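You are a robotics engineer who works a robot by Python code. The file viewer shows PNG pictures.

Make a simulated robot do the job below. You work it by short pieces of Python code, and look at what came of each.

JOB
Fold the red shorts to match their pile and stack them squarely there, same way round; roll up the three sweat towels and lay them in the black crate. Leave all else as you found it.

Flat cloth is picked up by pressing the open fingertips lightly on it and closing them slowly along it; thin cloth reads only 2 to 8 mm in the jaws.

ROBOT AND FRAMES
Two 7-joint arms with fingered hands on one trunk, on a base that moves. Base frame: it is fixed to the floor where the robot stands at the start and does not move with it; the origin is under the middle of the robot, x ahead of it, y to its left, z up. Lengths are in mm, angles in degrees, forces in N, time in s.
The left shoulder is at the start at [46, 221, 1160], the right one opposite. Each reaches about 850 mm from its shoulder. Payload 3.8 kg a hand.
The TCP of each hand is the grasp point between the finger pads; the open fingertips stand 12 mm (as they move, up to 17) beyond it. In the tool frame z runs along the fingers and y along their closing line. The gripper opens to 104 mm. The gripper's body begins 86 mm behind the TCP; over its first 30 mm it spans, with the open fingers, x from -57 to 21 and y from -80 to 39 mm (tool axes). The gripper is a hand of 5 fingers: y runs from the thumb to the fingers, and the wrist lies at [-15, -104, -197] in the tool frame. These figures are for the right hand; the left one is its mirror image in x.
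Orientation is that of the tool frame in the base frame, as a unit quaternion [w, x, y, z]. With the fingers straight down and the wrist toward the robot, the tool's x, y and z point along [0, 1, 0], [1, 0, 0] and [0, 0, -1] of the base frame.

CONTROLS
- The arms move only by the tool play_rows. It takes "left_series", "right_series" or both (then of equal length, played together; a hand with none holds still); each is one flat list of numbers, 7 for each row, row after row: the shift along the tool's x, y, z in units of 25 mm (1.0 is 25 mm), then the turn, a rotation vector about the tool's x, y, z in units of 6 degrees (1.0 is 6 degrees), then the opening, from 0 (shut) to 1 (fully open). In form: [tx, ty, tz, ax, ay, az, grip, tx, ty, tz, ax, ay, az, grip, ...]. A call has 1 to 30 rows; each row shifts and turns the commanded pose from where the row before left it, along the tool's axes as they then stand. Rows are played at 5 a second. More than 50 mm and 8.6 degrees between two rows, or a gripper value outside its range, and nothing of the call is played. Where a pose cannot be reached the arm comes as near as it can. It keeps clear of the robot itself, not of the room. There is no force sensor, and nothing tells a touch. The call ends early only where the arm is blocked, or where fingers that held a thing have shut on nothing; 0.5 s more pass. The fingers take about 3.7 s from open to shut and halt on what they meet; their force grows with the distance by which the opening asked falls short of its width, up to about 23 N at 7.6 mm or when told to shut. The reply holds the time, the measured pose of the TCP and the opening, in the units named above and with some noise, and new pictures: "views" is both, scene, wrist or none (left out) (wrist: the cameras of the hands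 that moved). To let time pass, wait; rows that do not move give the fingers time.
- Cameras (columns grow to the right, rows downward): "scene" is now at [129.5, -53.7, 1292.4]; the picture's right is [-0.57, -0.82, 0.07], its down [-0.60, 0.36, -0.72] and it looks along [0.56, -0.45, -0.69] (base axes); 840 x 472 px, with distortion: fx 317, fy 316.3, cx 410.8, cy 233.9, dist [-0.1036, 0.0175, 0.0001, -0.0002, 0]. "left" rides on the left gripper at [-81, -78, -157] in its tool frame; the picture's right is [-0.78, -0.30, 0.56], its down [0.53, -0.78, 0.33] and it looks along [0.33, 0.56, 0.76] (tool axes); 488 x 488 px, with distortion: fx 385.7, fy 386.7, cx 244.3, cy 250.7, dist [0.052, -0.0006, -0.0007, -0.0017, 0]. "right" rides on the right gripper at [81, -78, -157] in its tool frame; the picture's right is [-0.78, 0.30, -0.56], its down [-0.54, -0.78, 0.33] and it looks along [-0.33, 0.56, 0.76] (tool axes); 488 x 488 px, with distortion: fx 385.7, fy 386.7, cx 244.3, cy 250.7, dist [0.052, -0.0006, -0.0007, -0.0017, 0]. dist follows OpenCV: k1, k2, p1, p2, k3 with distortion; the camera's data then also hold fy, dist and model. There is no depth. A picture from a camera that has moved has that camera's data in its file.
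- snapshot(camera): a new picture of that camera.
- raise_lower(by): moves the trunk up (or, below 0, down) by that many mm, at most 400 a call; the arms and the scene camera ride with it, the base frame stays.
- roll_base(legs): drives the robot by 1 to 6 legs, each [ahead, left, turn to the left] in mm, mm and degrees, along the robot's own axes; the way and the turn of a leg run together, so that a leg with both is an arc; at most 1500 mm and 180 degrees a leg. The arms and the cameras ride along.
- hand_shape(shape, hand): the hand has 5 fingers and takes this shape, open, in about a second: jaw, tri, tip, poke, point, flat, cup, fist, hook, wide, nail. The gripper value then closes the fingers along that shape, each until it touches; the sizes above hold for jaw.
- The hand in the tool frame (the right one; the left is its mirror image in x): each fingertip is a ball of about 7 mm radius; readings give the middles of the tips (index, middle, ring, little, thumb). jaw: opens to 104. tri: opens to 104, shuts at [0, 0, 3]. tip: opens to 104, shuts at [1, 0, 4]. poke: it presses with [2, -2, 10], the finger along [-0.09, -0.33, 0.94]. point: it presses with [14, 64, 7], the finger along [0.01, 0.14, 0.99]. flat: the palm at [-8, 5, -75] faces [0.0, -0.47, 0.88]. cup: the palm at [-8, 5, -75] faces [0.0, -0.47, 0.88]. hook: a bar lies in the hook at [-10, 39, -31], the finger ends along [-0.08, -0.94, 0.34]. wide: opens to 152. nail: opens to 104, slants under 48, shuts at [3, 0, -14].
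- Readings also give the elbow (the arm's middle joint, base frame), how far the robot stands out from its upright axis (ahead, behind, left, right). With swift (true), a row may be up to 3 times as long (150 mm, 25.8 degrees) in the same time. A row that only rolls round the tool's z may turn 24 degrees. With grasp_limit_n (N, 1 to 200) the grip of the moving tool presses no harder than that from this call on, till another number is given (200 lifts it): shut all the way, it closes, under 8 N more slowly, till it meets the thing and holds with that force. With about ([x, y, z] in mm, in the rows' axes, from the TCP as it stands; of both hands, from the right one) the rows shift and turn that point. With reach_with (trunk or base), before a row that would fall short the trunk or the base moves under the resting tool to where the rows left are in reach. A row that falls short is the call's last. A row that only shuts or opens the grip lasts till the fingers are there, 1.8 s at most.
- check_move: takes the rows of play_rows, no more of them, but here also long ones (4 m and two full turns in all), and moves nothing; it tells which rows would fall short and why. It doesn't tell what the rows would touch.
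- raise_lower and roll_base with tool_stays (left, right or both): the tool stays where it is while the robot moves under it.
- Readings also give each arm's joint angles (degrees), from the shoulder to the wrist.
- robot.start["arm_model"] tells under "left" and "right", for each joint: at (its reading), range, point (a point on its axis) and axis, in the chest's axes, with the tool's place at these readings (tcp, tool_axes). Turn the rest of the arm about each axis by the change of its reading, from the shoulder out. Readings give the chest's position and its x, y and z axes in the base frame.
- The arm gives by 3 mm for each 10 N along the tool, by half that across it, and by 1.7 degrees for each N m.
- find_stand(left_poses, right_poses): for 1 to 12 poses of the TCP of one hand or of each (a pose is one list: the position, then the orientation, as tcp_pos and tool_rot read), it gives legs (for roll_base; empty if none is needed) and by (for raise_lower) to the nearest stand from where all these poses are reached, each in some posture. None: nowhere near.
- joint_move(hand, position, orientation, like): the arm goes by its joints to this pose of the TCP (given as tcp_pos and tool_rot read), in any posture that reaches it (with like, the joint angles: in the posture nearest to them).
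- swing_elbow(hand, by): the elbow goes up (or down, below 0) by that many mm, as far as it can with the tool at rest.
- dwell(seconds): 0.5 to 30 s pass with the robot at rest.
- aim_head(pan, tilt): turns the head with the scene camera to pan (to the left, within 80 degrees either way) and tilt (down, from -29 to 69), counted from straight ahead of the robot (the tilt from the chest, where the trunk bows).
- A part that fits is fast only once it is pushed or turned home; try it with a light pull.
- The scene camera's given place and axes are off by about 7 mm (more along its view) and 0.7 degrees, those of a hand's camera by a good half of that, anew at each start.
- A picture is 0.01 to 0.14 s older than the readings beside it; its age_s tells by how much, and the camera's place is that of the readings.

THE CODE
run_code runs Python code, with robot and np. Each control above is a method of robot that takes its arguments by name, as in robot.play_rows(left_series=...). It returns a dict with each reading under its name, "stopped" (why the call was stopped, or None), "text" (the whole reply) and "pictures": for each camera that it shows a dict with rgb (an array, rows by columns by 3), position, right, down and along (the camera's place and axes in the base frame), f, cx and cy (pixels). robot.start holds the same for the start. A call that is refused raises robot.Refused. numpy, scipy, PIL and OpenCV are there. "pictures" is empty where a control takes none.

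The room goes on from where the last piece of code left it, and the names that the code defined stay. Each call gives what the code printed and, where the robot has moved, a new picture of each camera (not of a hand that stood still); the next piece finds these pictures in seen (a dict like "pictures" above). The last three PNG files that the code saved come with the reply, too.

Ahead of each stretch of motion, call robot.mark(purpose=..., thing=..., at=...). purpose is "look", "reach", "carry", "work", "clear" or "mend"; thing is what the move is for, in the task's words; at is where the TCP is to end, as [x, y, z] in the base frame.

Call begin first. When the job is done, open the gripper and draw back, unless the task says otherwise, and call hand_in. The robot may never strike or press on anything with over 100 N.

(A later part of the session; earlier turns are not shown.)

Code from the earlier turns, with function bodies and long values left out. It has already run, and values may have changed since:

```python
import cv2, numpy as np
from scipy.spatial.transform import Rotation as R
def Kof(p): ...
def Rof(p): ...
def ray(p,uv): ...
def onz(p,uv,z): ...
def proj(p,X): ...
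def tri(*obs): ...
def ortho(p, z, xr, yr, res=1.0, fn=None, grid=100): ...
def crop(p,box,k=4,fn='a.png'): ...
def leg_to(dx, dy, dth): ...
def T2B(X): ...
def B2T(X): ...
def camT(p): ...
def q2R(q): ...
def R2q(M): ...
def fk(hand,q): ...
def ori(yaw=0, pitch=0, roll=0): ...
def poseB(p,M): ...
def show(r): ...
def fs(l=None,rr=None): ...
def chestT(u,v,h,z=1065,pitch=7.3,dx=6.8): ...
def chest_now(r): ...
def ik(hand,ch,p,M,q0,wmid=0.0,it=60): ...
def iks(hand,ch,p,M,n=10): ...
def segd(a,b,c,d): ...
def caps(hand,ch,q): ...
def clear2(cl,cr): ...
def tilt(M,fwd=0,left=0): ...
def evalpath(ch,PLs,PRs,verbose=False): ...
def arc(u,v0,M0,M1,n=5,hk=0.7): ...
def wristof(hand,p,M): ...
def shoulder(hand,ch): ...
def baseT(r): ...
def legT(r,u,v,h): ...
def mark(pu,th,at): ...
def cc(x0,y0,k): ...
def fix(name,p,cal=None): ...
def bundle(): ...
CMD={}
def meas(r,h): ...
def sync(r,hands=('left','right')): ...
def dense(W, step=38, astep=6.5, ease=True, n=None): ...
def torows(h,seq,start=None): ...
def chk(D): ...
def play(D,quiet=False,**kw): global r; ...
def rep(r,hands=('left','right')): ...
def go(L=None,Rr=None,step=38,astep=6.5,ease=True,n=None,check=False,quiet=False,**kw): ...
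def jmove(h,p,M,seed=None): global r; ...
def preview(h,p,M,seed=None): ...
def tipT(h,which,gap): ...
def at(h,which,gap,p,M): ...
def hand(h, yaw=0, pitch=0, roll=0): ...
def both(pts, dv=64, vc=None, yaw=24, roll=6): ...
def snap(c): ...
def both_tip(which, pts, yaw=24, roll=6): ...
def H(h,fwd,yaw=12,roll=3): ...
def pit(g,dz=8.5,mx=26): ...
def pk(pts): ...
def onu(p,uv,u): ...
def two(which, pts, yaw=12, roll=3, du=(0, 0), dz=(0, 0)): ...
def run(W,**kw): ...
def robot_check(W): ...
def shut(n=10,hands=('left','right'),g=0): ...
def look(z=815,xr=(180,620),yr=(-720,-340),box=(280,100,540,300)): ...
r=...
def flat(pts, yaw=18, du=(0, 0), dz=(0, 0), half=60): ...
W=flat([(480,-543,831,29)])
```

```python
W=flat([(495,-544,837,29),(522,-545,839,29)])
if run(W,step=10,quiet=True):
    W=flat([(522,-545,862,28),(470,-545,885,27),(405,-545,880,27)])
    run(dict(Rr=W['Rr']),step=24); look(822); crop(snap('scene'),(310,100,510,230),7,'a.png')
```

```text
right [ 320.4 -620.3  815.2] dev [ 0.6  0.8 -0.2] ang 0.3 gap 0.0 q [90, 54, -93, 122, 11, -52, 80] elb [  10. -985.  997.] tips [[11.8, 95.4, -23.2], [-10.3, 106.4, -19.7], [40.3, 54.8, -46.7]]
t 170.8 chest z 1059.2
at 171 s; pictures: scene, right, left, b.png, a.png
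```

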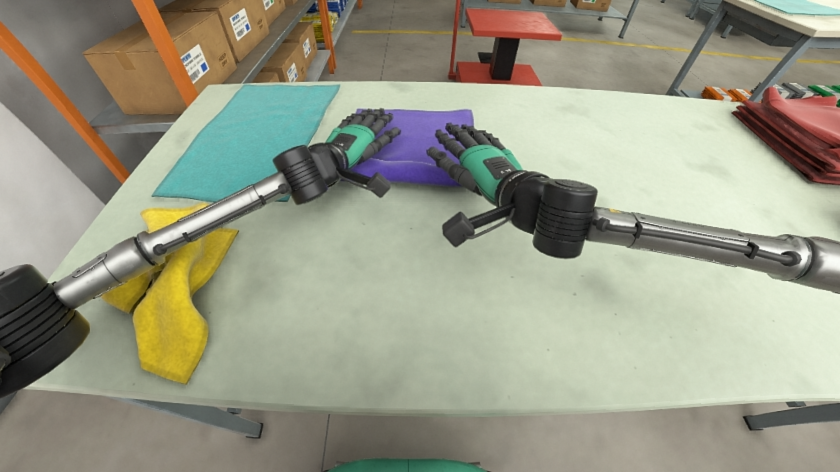

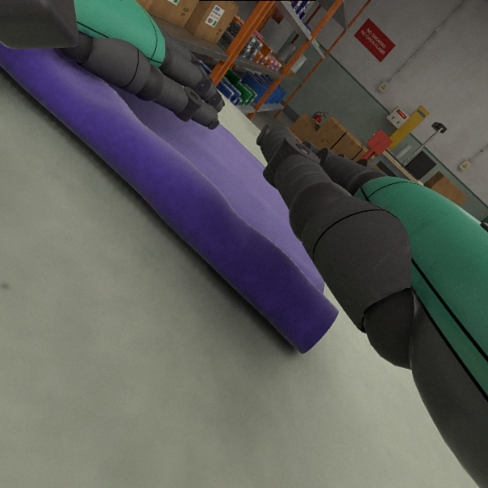

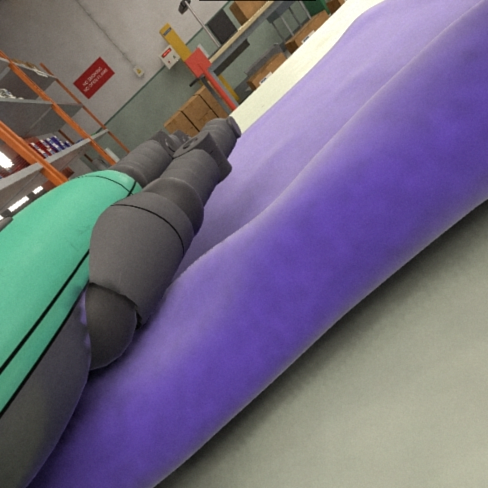

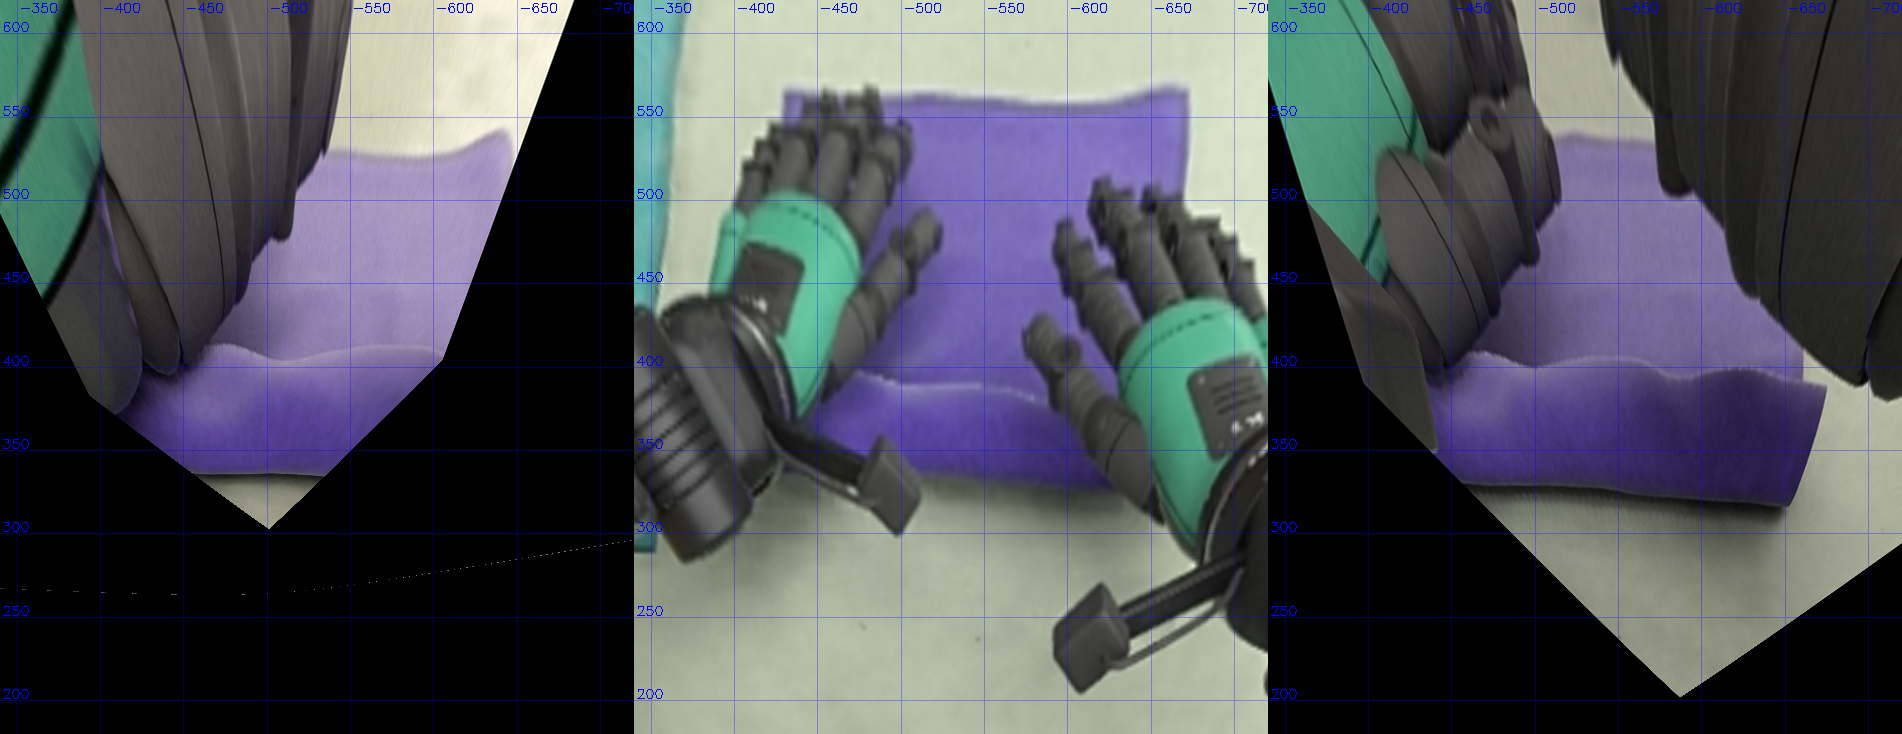

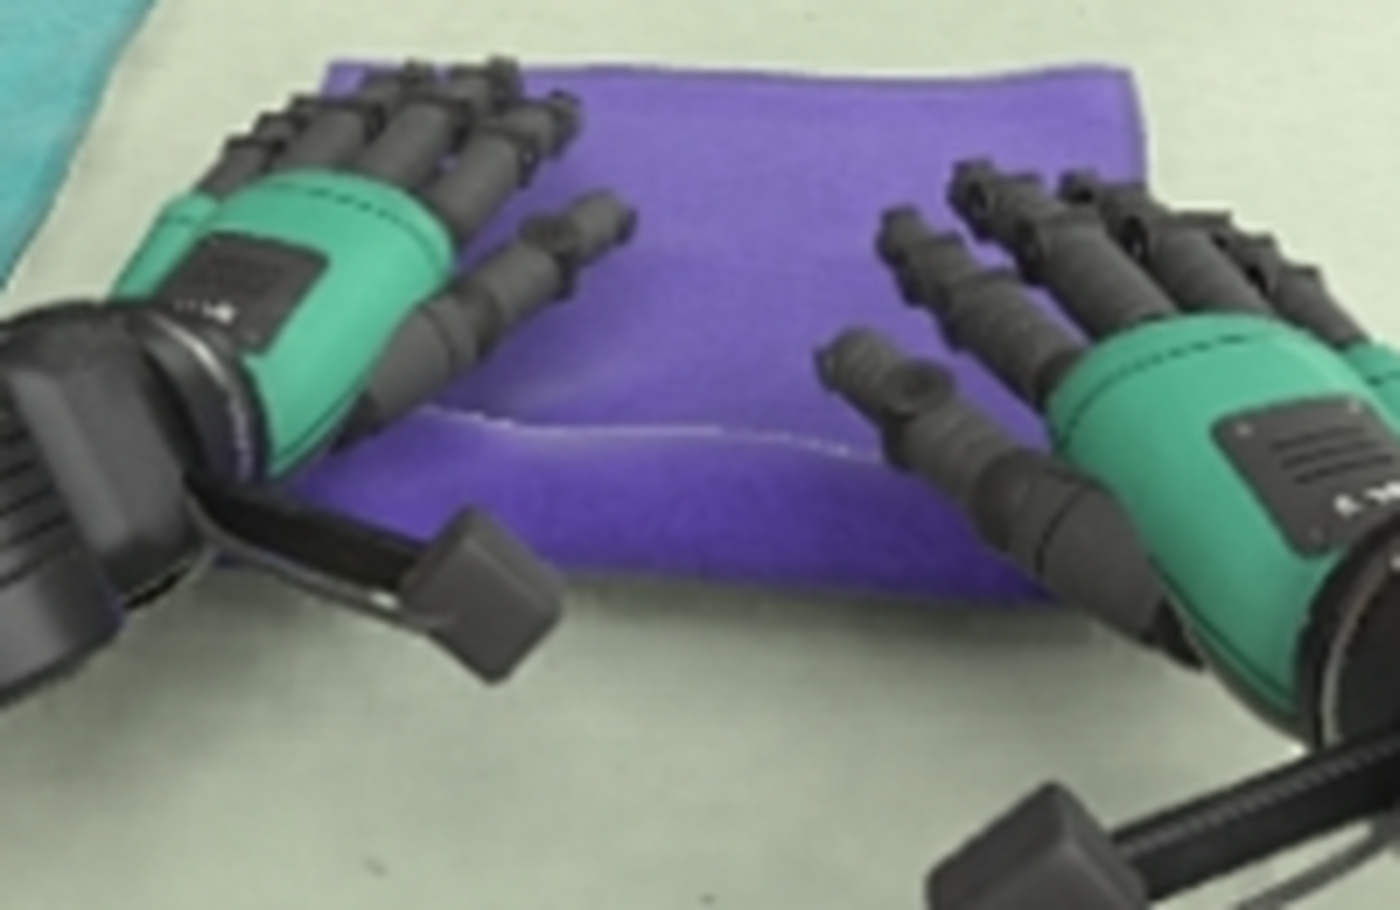

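```python
W=flat([(378,-541,858,29),(372,-541,832,29)])
run(dict(Rr=W['Rr']),step=18,quiet=True)
W=flat([(522,-545,864,28),(465,-543,884,27),(390,-541,868,28),(378,-541,832,29)])
run(dict(L=W['L']),step=26)
def look2(z=822,xr=(250,680),yr=(-740,-360),box=(300,80,520,230)):
    S_=snap('scene'); crop(S_,box,6,'a.png'); ortho(fix('scene',S_),z,xr,yr,0.5,'b.png',50)
look2()
```

```text
left [ 295.2 -464.6  763.2] dev [ 0.3  1.  -1.2] ang 0.4 gap 96.1 q [57, 54, -70, 124, -3, -51, 72] elb [ -37. -105.  911.] tips [[-11.8, 96.0, -25.1], [11.4, 106.2, -18.5], [-41.3, 57.4, -47.3]]
t 175.0 chest z 1058.7
at 176 s; pictures: scene, right, left, a.png, b.png
```

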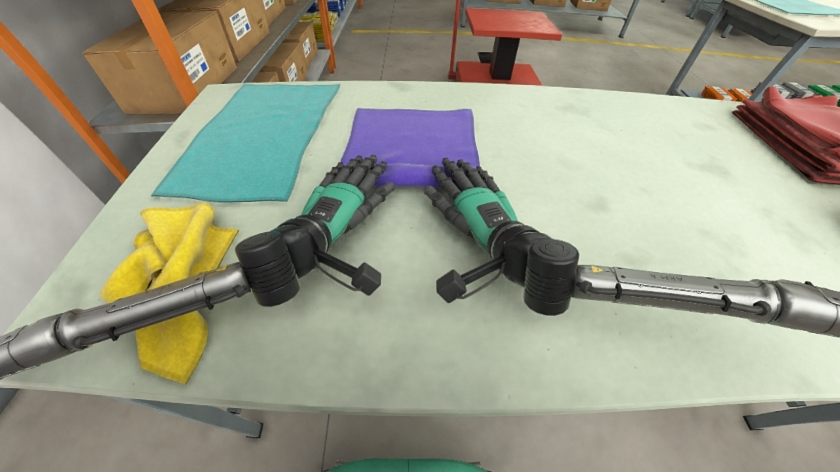

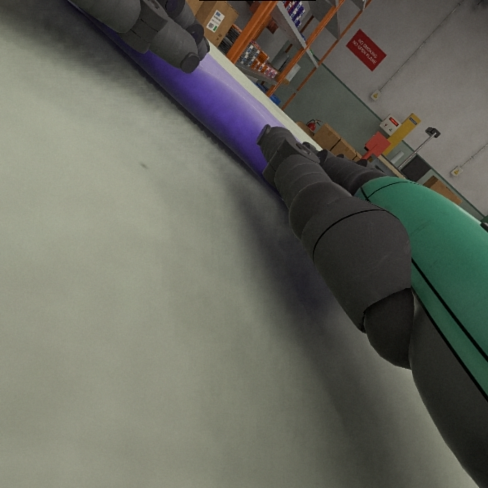

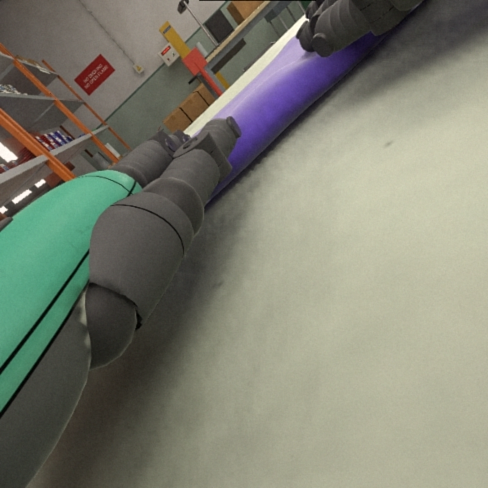

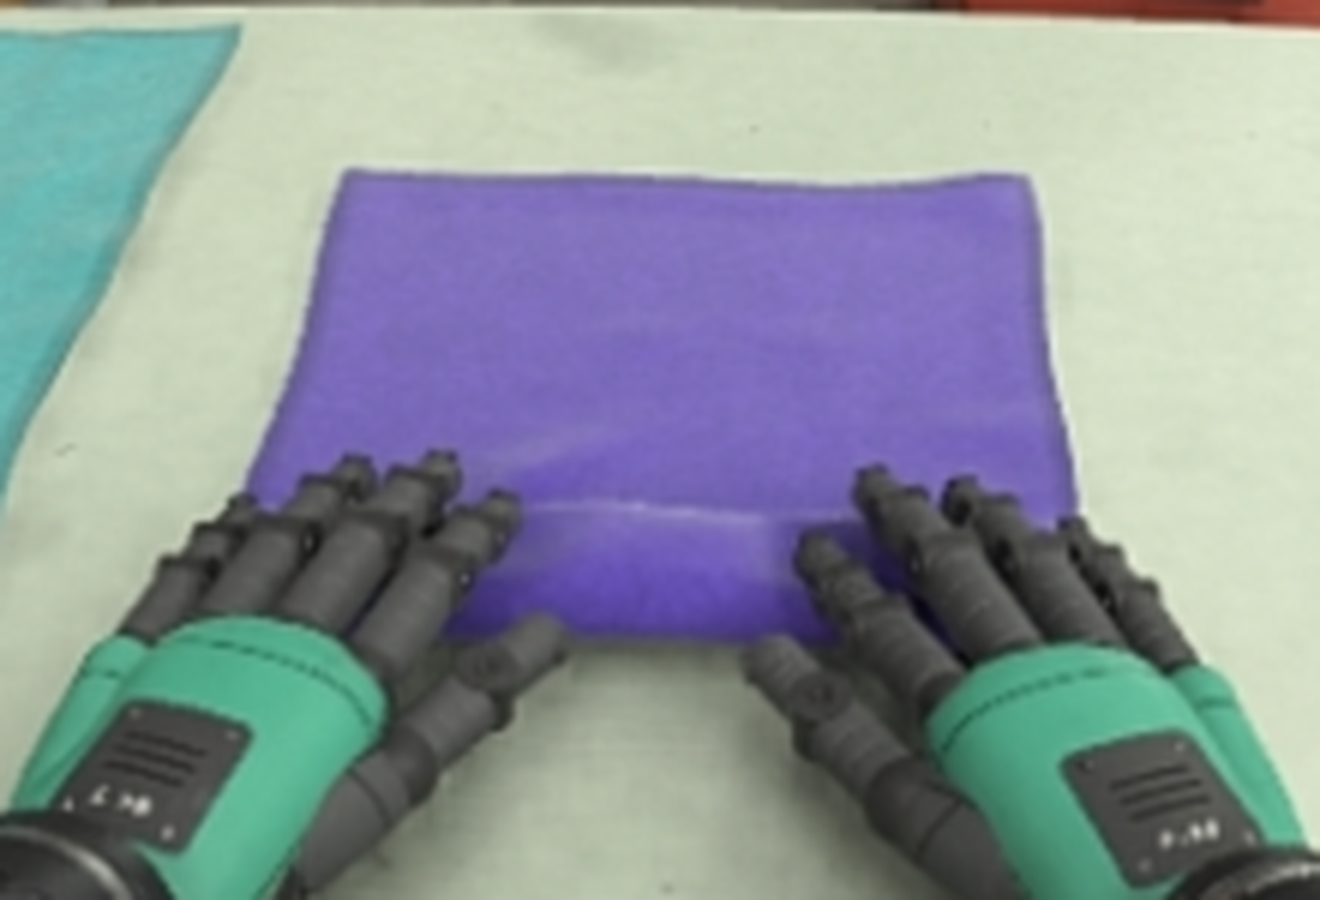

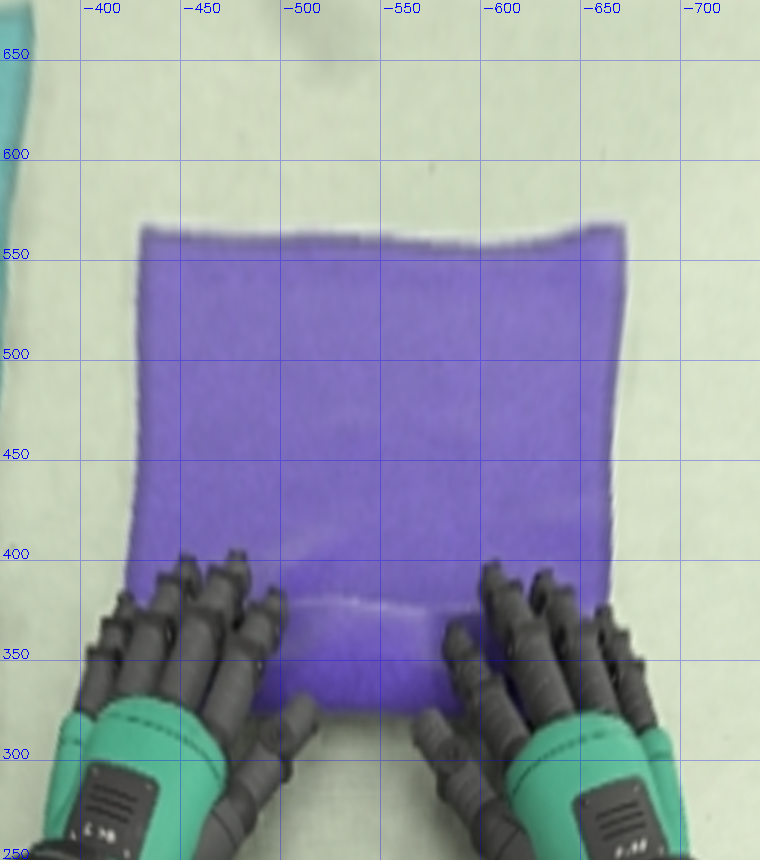

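```python
W=flat([(420,-543,831,29),(465,-545,832,29),(500,-546,835,29)],du=(0,0))
if run(W,step=12): look2()
```

```text
left [ 417.6 -469.8  767. ] dev [ 0.7  0.8 -0.4] ang 0.4 gap 96.1 q [69, 40, -70, 97, 10, -40, 62] elb [  23. -155.  914.] tips [[-11.8, 96.0, -25.1], [11.4, 106.2, -18.5], [-41.0, 57.2, -47.8]]
right [ 417.8 -620.9  767.1] dev [ 0.8  0.5 -0.3] ang 0.2 gap 0.0 q [88, 43, -94, 97, 6, -38, 82] elb [  46. -941.  977.] tips [[11.0, 93.0, -20.1], [-10.3, 106.4, -19.7], [40.3, 54.8, -46.7]]
t 178.5 chest z 1058.8
at 179 s; pictures: scene, right, left, a.png, b.png
```

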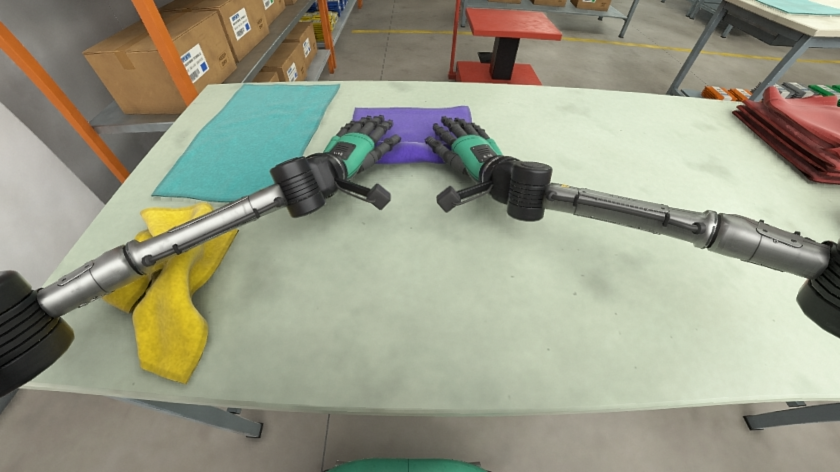

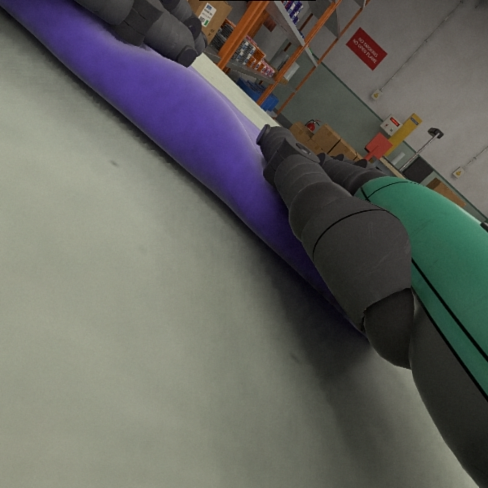

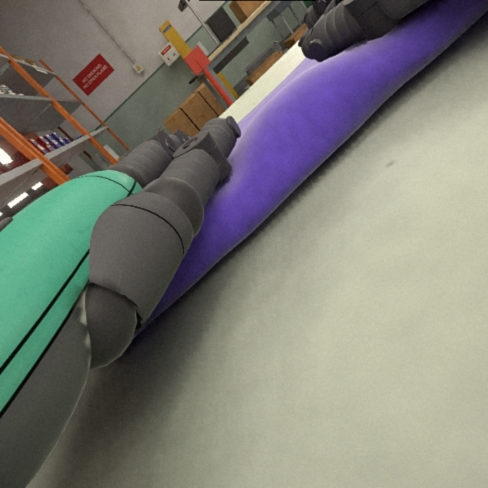

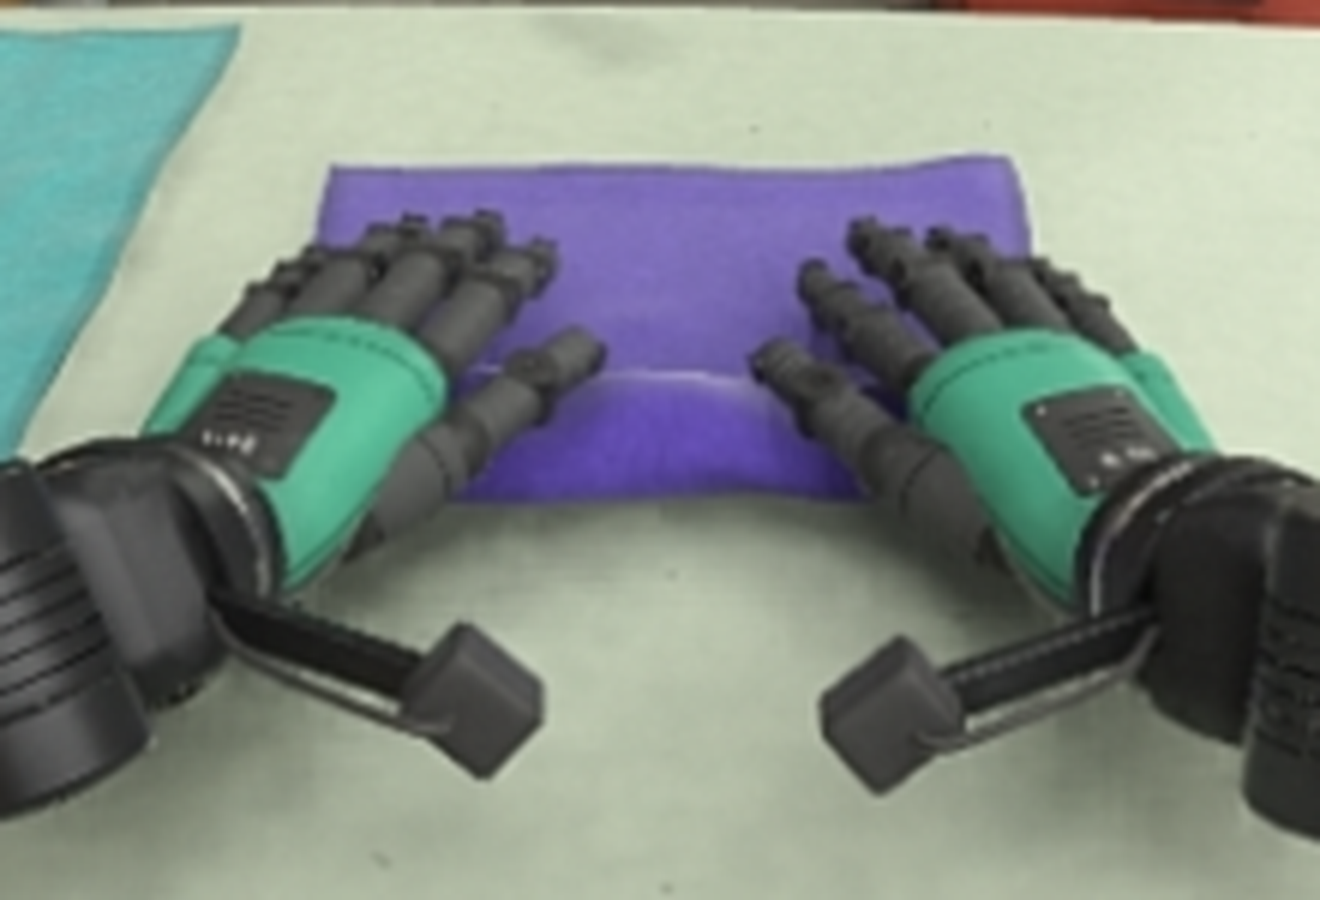

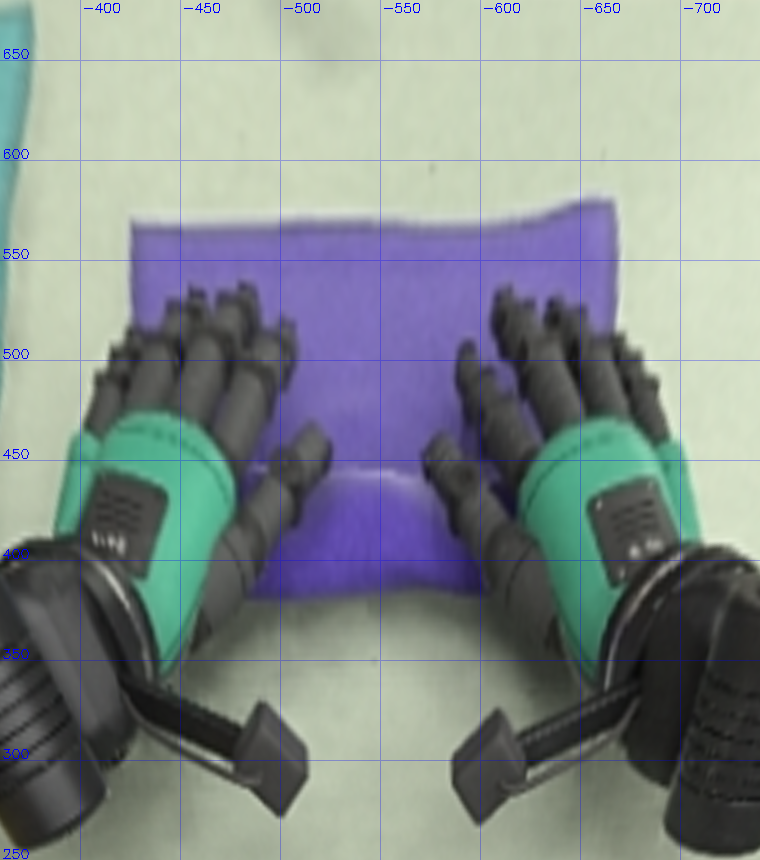

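```python
W=flat([(540,-546,841,29),(580,-546,845,29),(606,-546,846,29),(608,-546,872,28),(550,-546,890,27),(490,-546,882,27)])
if run(W,step=15): look2()
```

```text
left [ 404.1 -469.3  816.9] dev [-0.6  0.5 -0.5] ang 0.4 gap 96.1 q [77, 44, -74, 104, 18, -46, 61] elb [  30. -140.  950.] tips [[-11.8, 96.0, -25.1], [11.4, 106.2, -18.5], [-41.4, 58.1, -46.8]]
right [ 405.5 -622.   818.4] dev [0.8 0.1 1. ] ang 0.3 gap 0.0 q [99, 45, -100, 103, 18, -41, 79] elb [  47. -952. 1022.] tips [[11.0, 93.0, -20.1], [-10.3, 106.4, -19.7], [40.3, 54.8, -46.7]]
t 183.0 chest z 1059.4
at 183 s; pictures: scene, right, left, a.png, b.png
```

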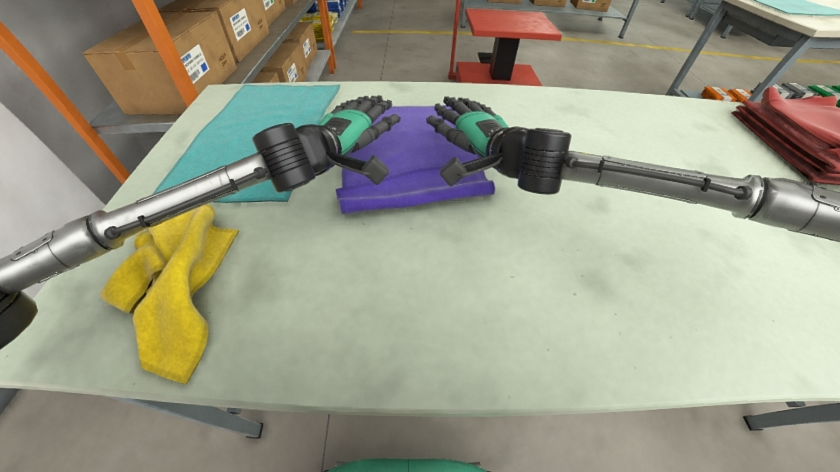

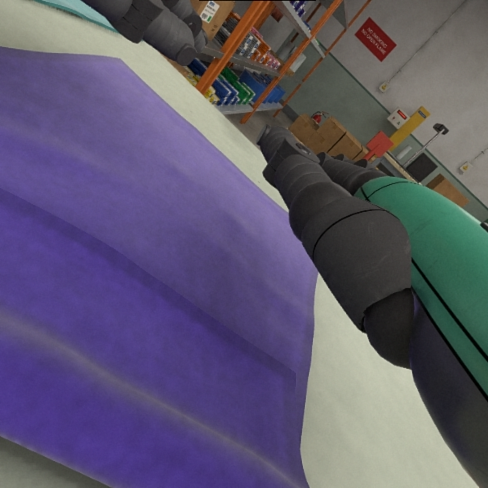

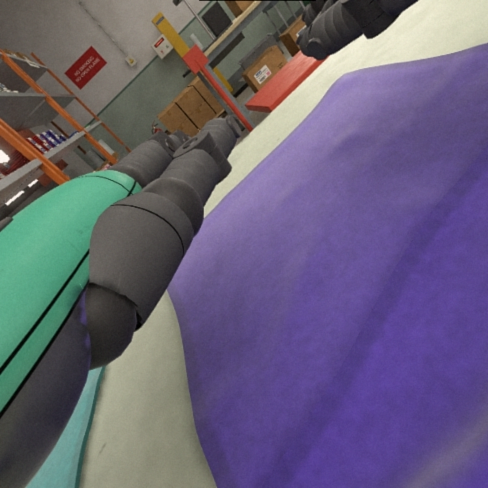

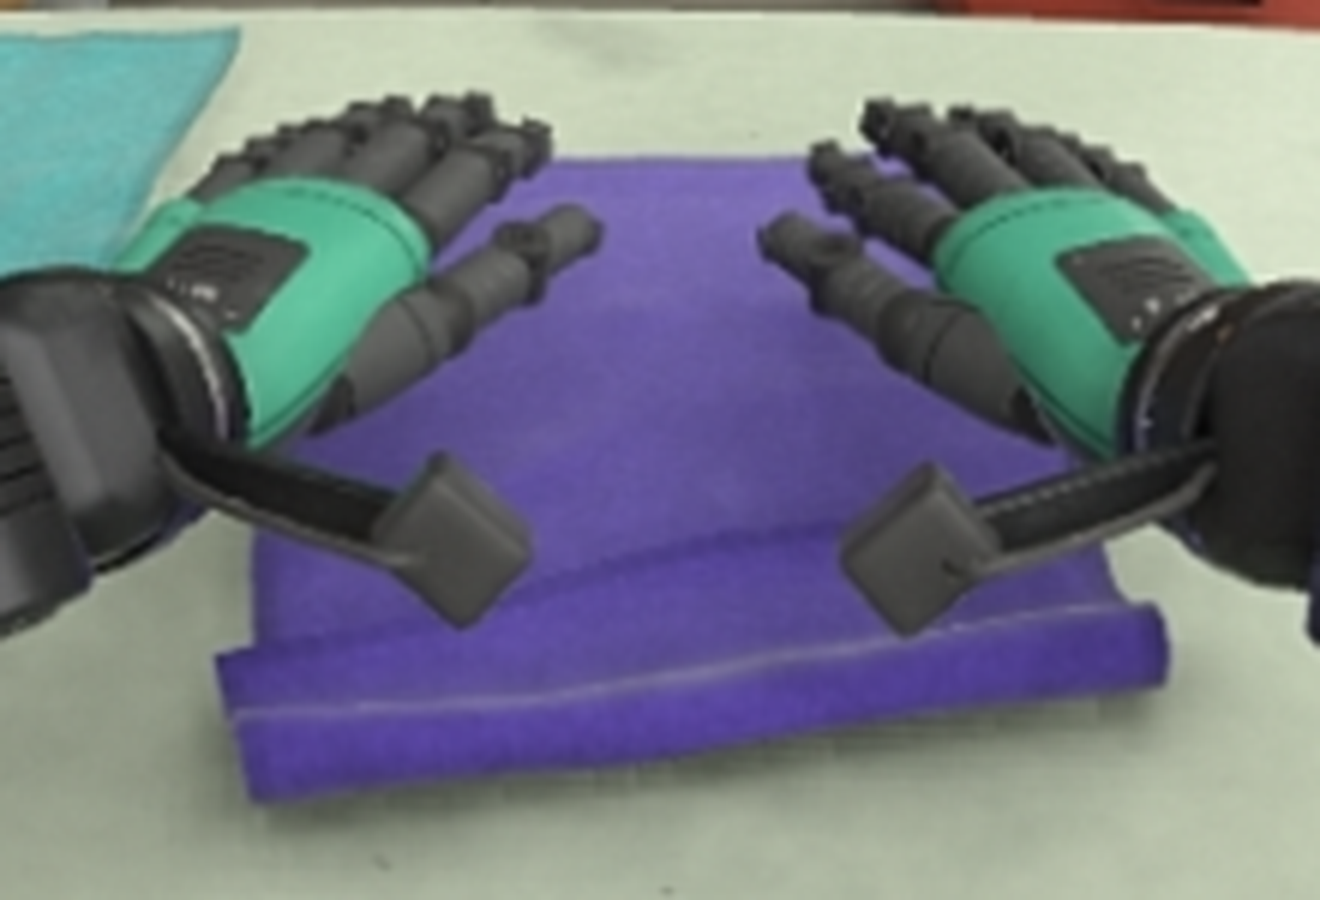

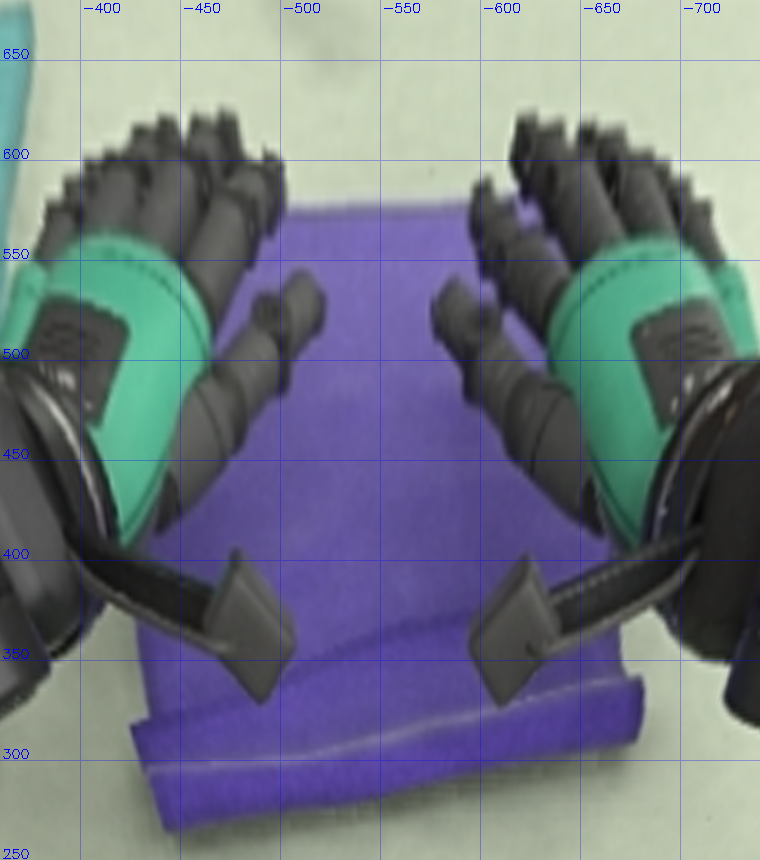

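```python
mark('mend','purple sweat towel, roll it again',[230,-553,760])
W=flat([(400,-550,875,25),(335,-553,848,22),(328,-553,813.5,21)],du=(-15,15),dz=(0,0))
if run(W,step=24):
    u0,v0,h0=baseT(r)
    r=robot.roll_base(legs=[legT(r,u0-90,v0-6,0)]); show(r)
    for h in CMD:
        p,M=meas(r,h); CMD[h]=(np.array([p[0],p[1],CMD[h][0][2]]),CMD[h][1])
    look2(812,(130,600),(-740,-360),(300,90,520,290))
```

```text
left [ 221.5 -474.1  758.1] dev [-0.2  0.8 -0.1] ang 0.4 gap 96.1 q [64, 57, -80, 135, 2, -62, 74] elb [-34. -93. 932.] tips [[-11.8, 96.0, -25.1], [11.3, 107.0, -19.7], [-41.4, 58.1, -46.8]]
right [ 252.3 -630.5  760.1] dev [0.5 0.6 1.9] ang 0.4 gap 0.0 q [92, 58, -105, 131, 6, -56, 86] elb [  -4. -997.  999.] tips [[11.6, 94.9, -21.8], [-10.3, 106.4, -19.7], [40.3, 54.8, -46.7]]
t 185.8 chest z 1057.8
left [ 131.7 -480.5  758. ] gap 96.1 z [ 34.4 -11.7 -93.2] y [ 88.5 -29.   36.3] q [64.4, 57.0, -79.8, 135.1, 2.5, -62.4, 74.2] elb [-123.7 -100.2  932. ]
right [ 162.2 -637.2  759. ] gap 96.1 z [ 34.3  11.2 -93.3] y [88.5 29.3 36.1] q [92.0, 57.8, -104.7, 130.5, 6.2, -55.6, 86.0] elb [  -93.7 -1003.7   999.1]
base [-351.8 -550.1] -0.4 chest [-304.7 -550.3 1057.7] pitch 15.2 trunk [-138.0, 319.0] t 187.4 stopped None
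at 187 s; pictures: scene, right, left, a.png, b.png
```

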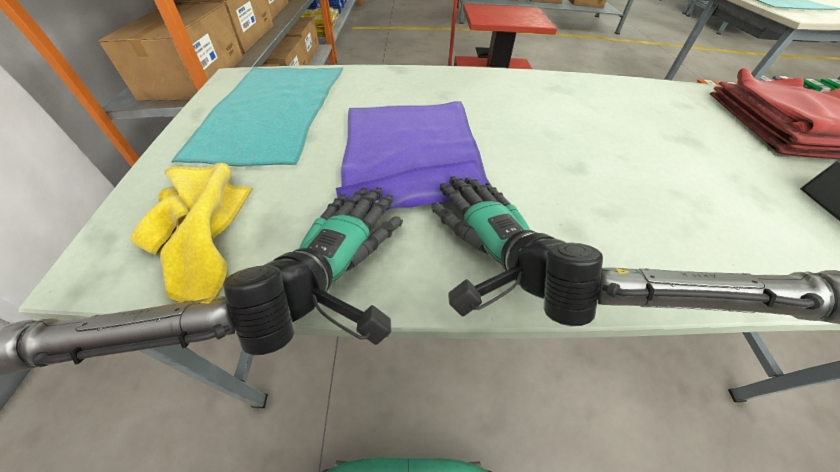

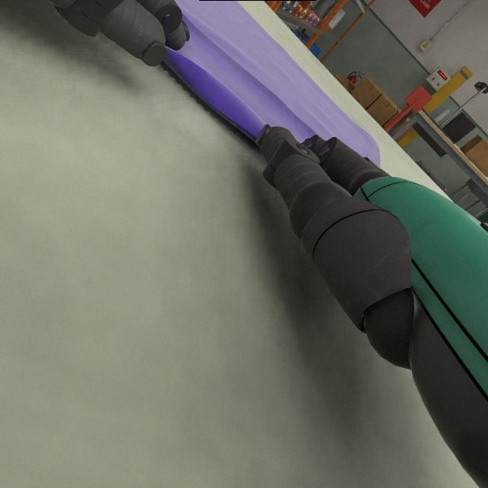

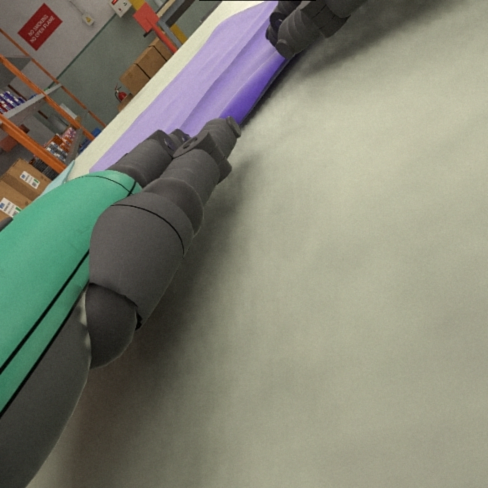

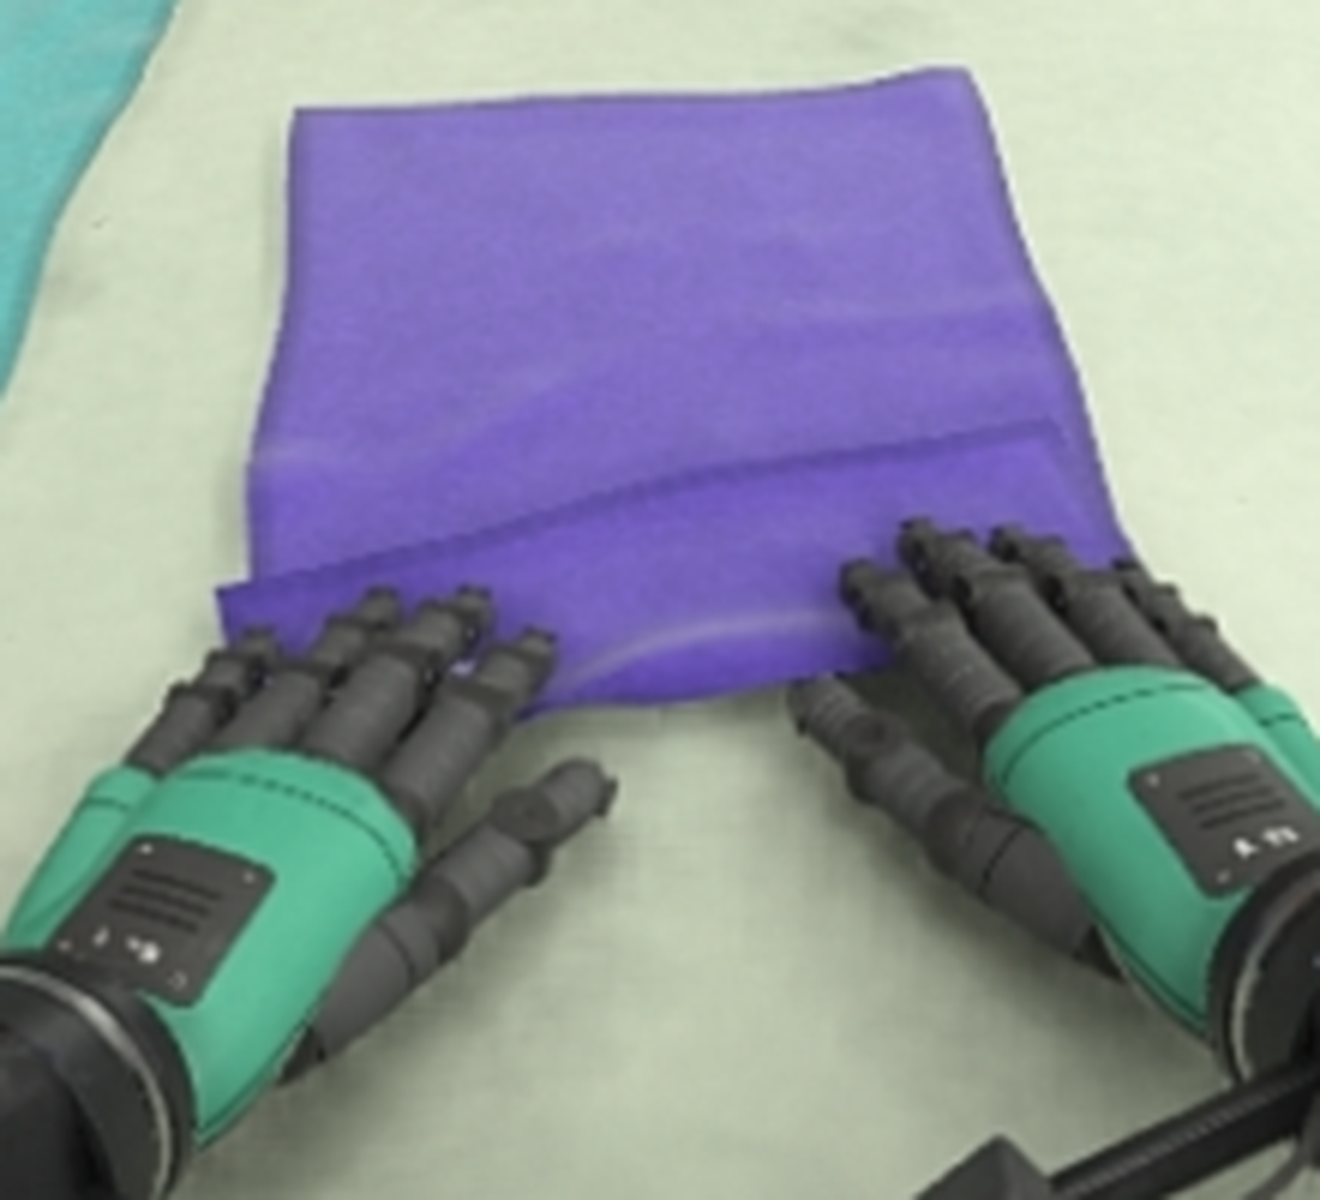

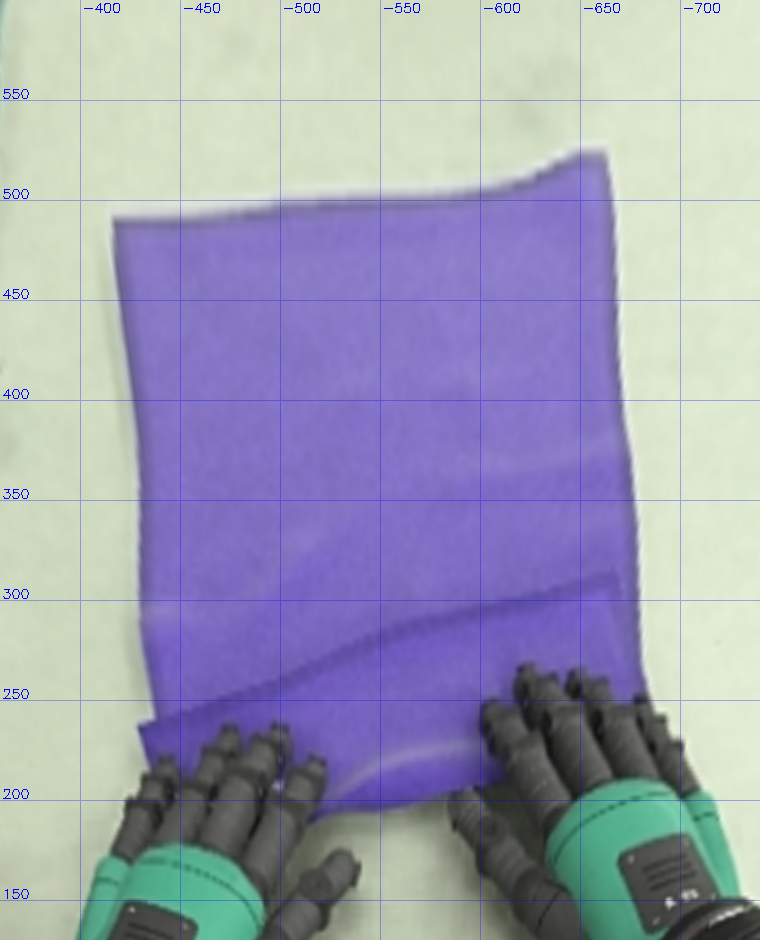

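```python
def flat2(pts,yaw=18,half=60,hd=0):
    # pts: (u left, u right, v centre, z, pitch) of the middle fingertips
    L=[];Rr=[]
    for ul,ur,v,z,f in pts:
        for h,lst,sg,u in (('left',L,1,ul),('right',Rr,-1,ur)):
            M=R.from_euler('z',hd,degrees=True).as_matrix()@hand(h,yaw,f,0); tip=np.array([11.*sg,106,-18.5])
            lst.append((np.array([u,v+sg*half,z])-M@tip,M,104))
    return dict(L=L,Rr=Rr)
mark('work','purple sweat towel, roll',[390,-542,770])
W=flat2([(223,251,-559,824,29),(282,300,-555,825,29),(342,352,-550,826.5,29)],hd=3)
if run(W,step=10): look2(820,(130,600),(-740,-360),(300,90,520,290))
```

```text
left [ 258.8 -479.5  759.2] dev [ 0.6 -0.5  0.3] ang 0.4 gap 96.1 q [68, 47, -76, 112, -1, -50, 75] elb [ -88. -135.  919.] tips [[-11.8, 96.0, -25.1], [11.4, 106.1, -18.7], [-41.4, 58.1, -46.8]]
right [ 269.7 -629.3  760.1] dev [-0.2  0.4  1.2] ang 0.3 gap 96.1 q [92, 50, -102, 110, -1, -40, 90] elb [ -63. -975.  992.] tips [[10.8, 96.2, -24.1], [-10.6, 105.7, -18.8], [40.3, 54.8, -46.7]]
t 190.9 chest z 1057.7
at 191 s; pictures: scene, right, left, a.png, b.png
```

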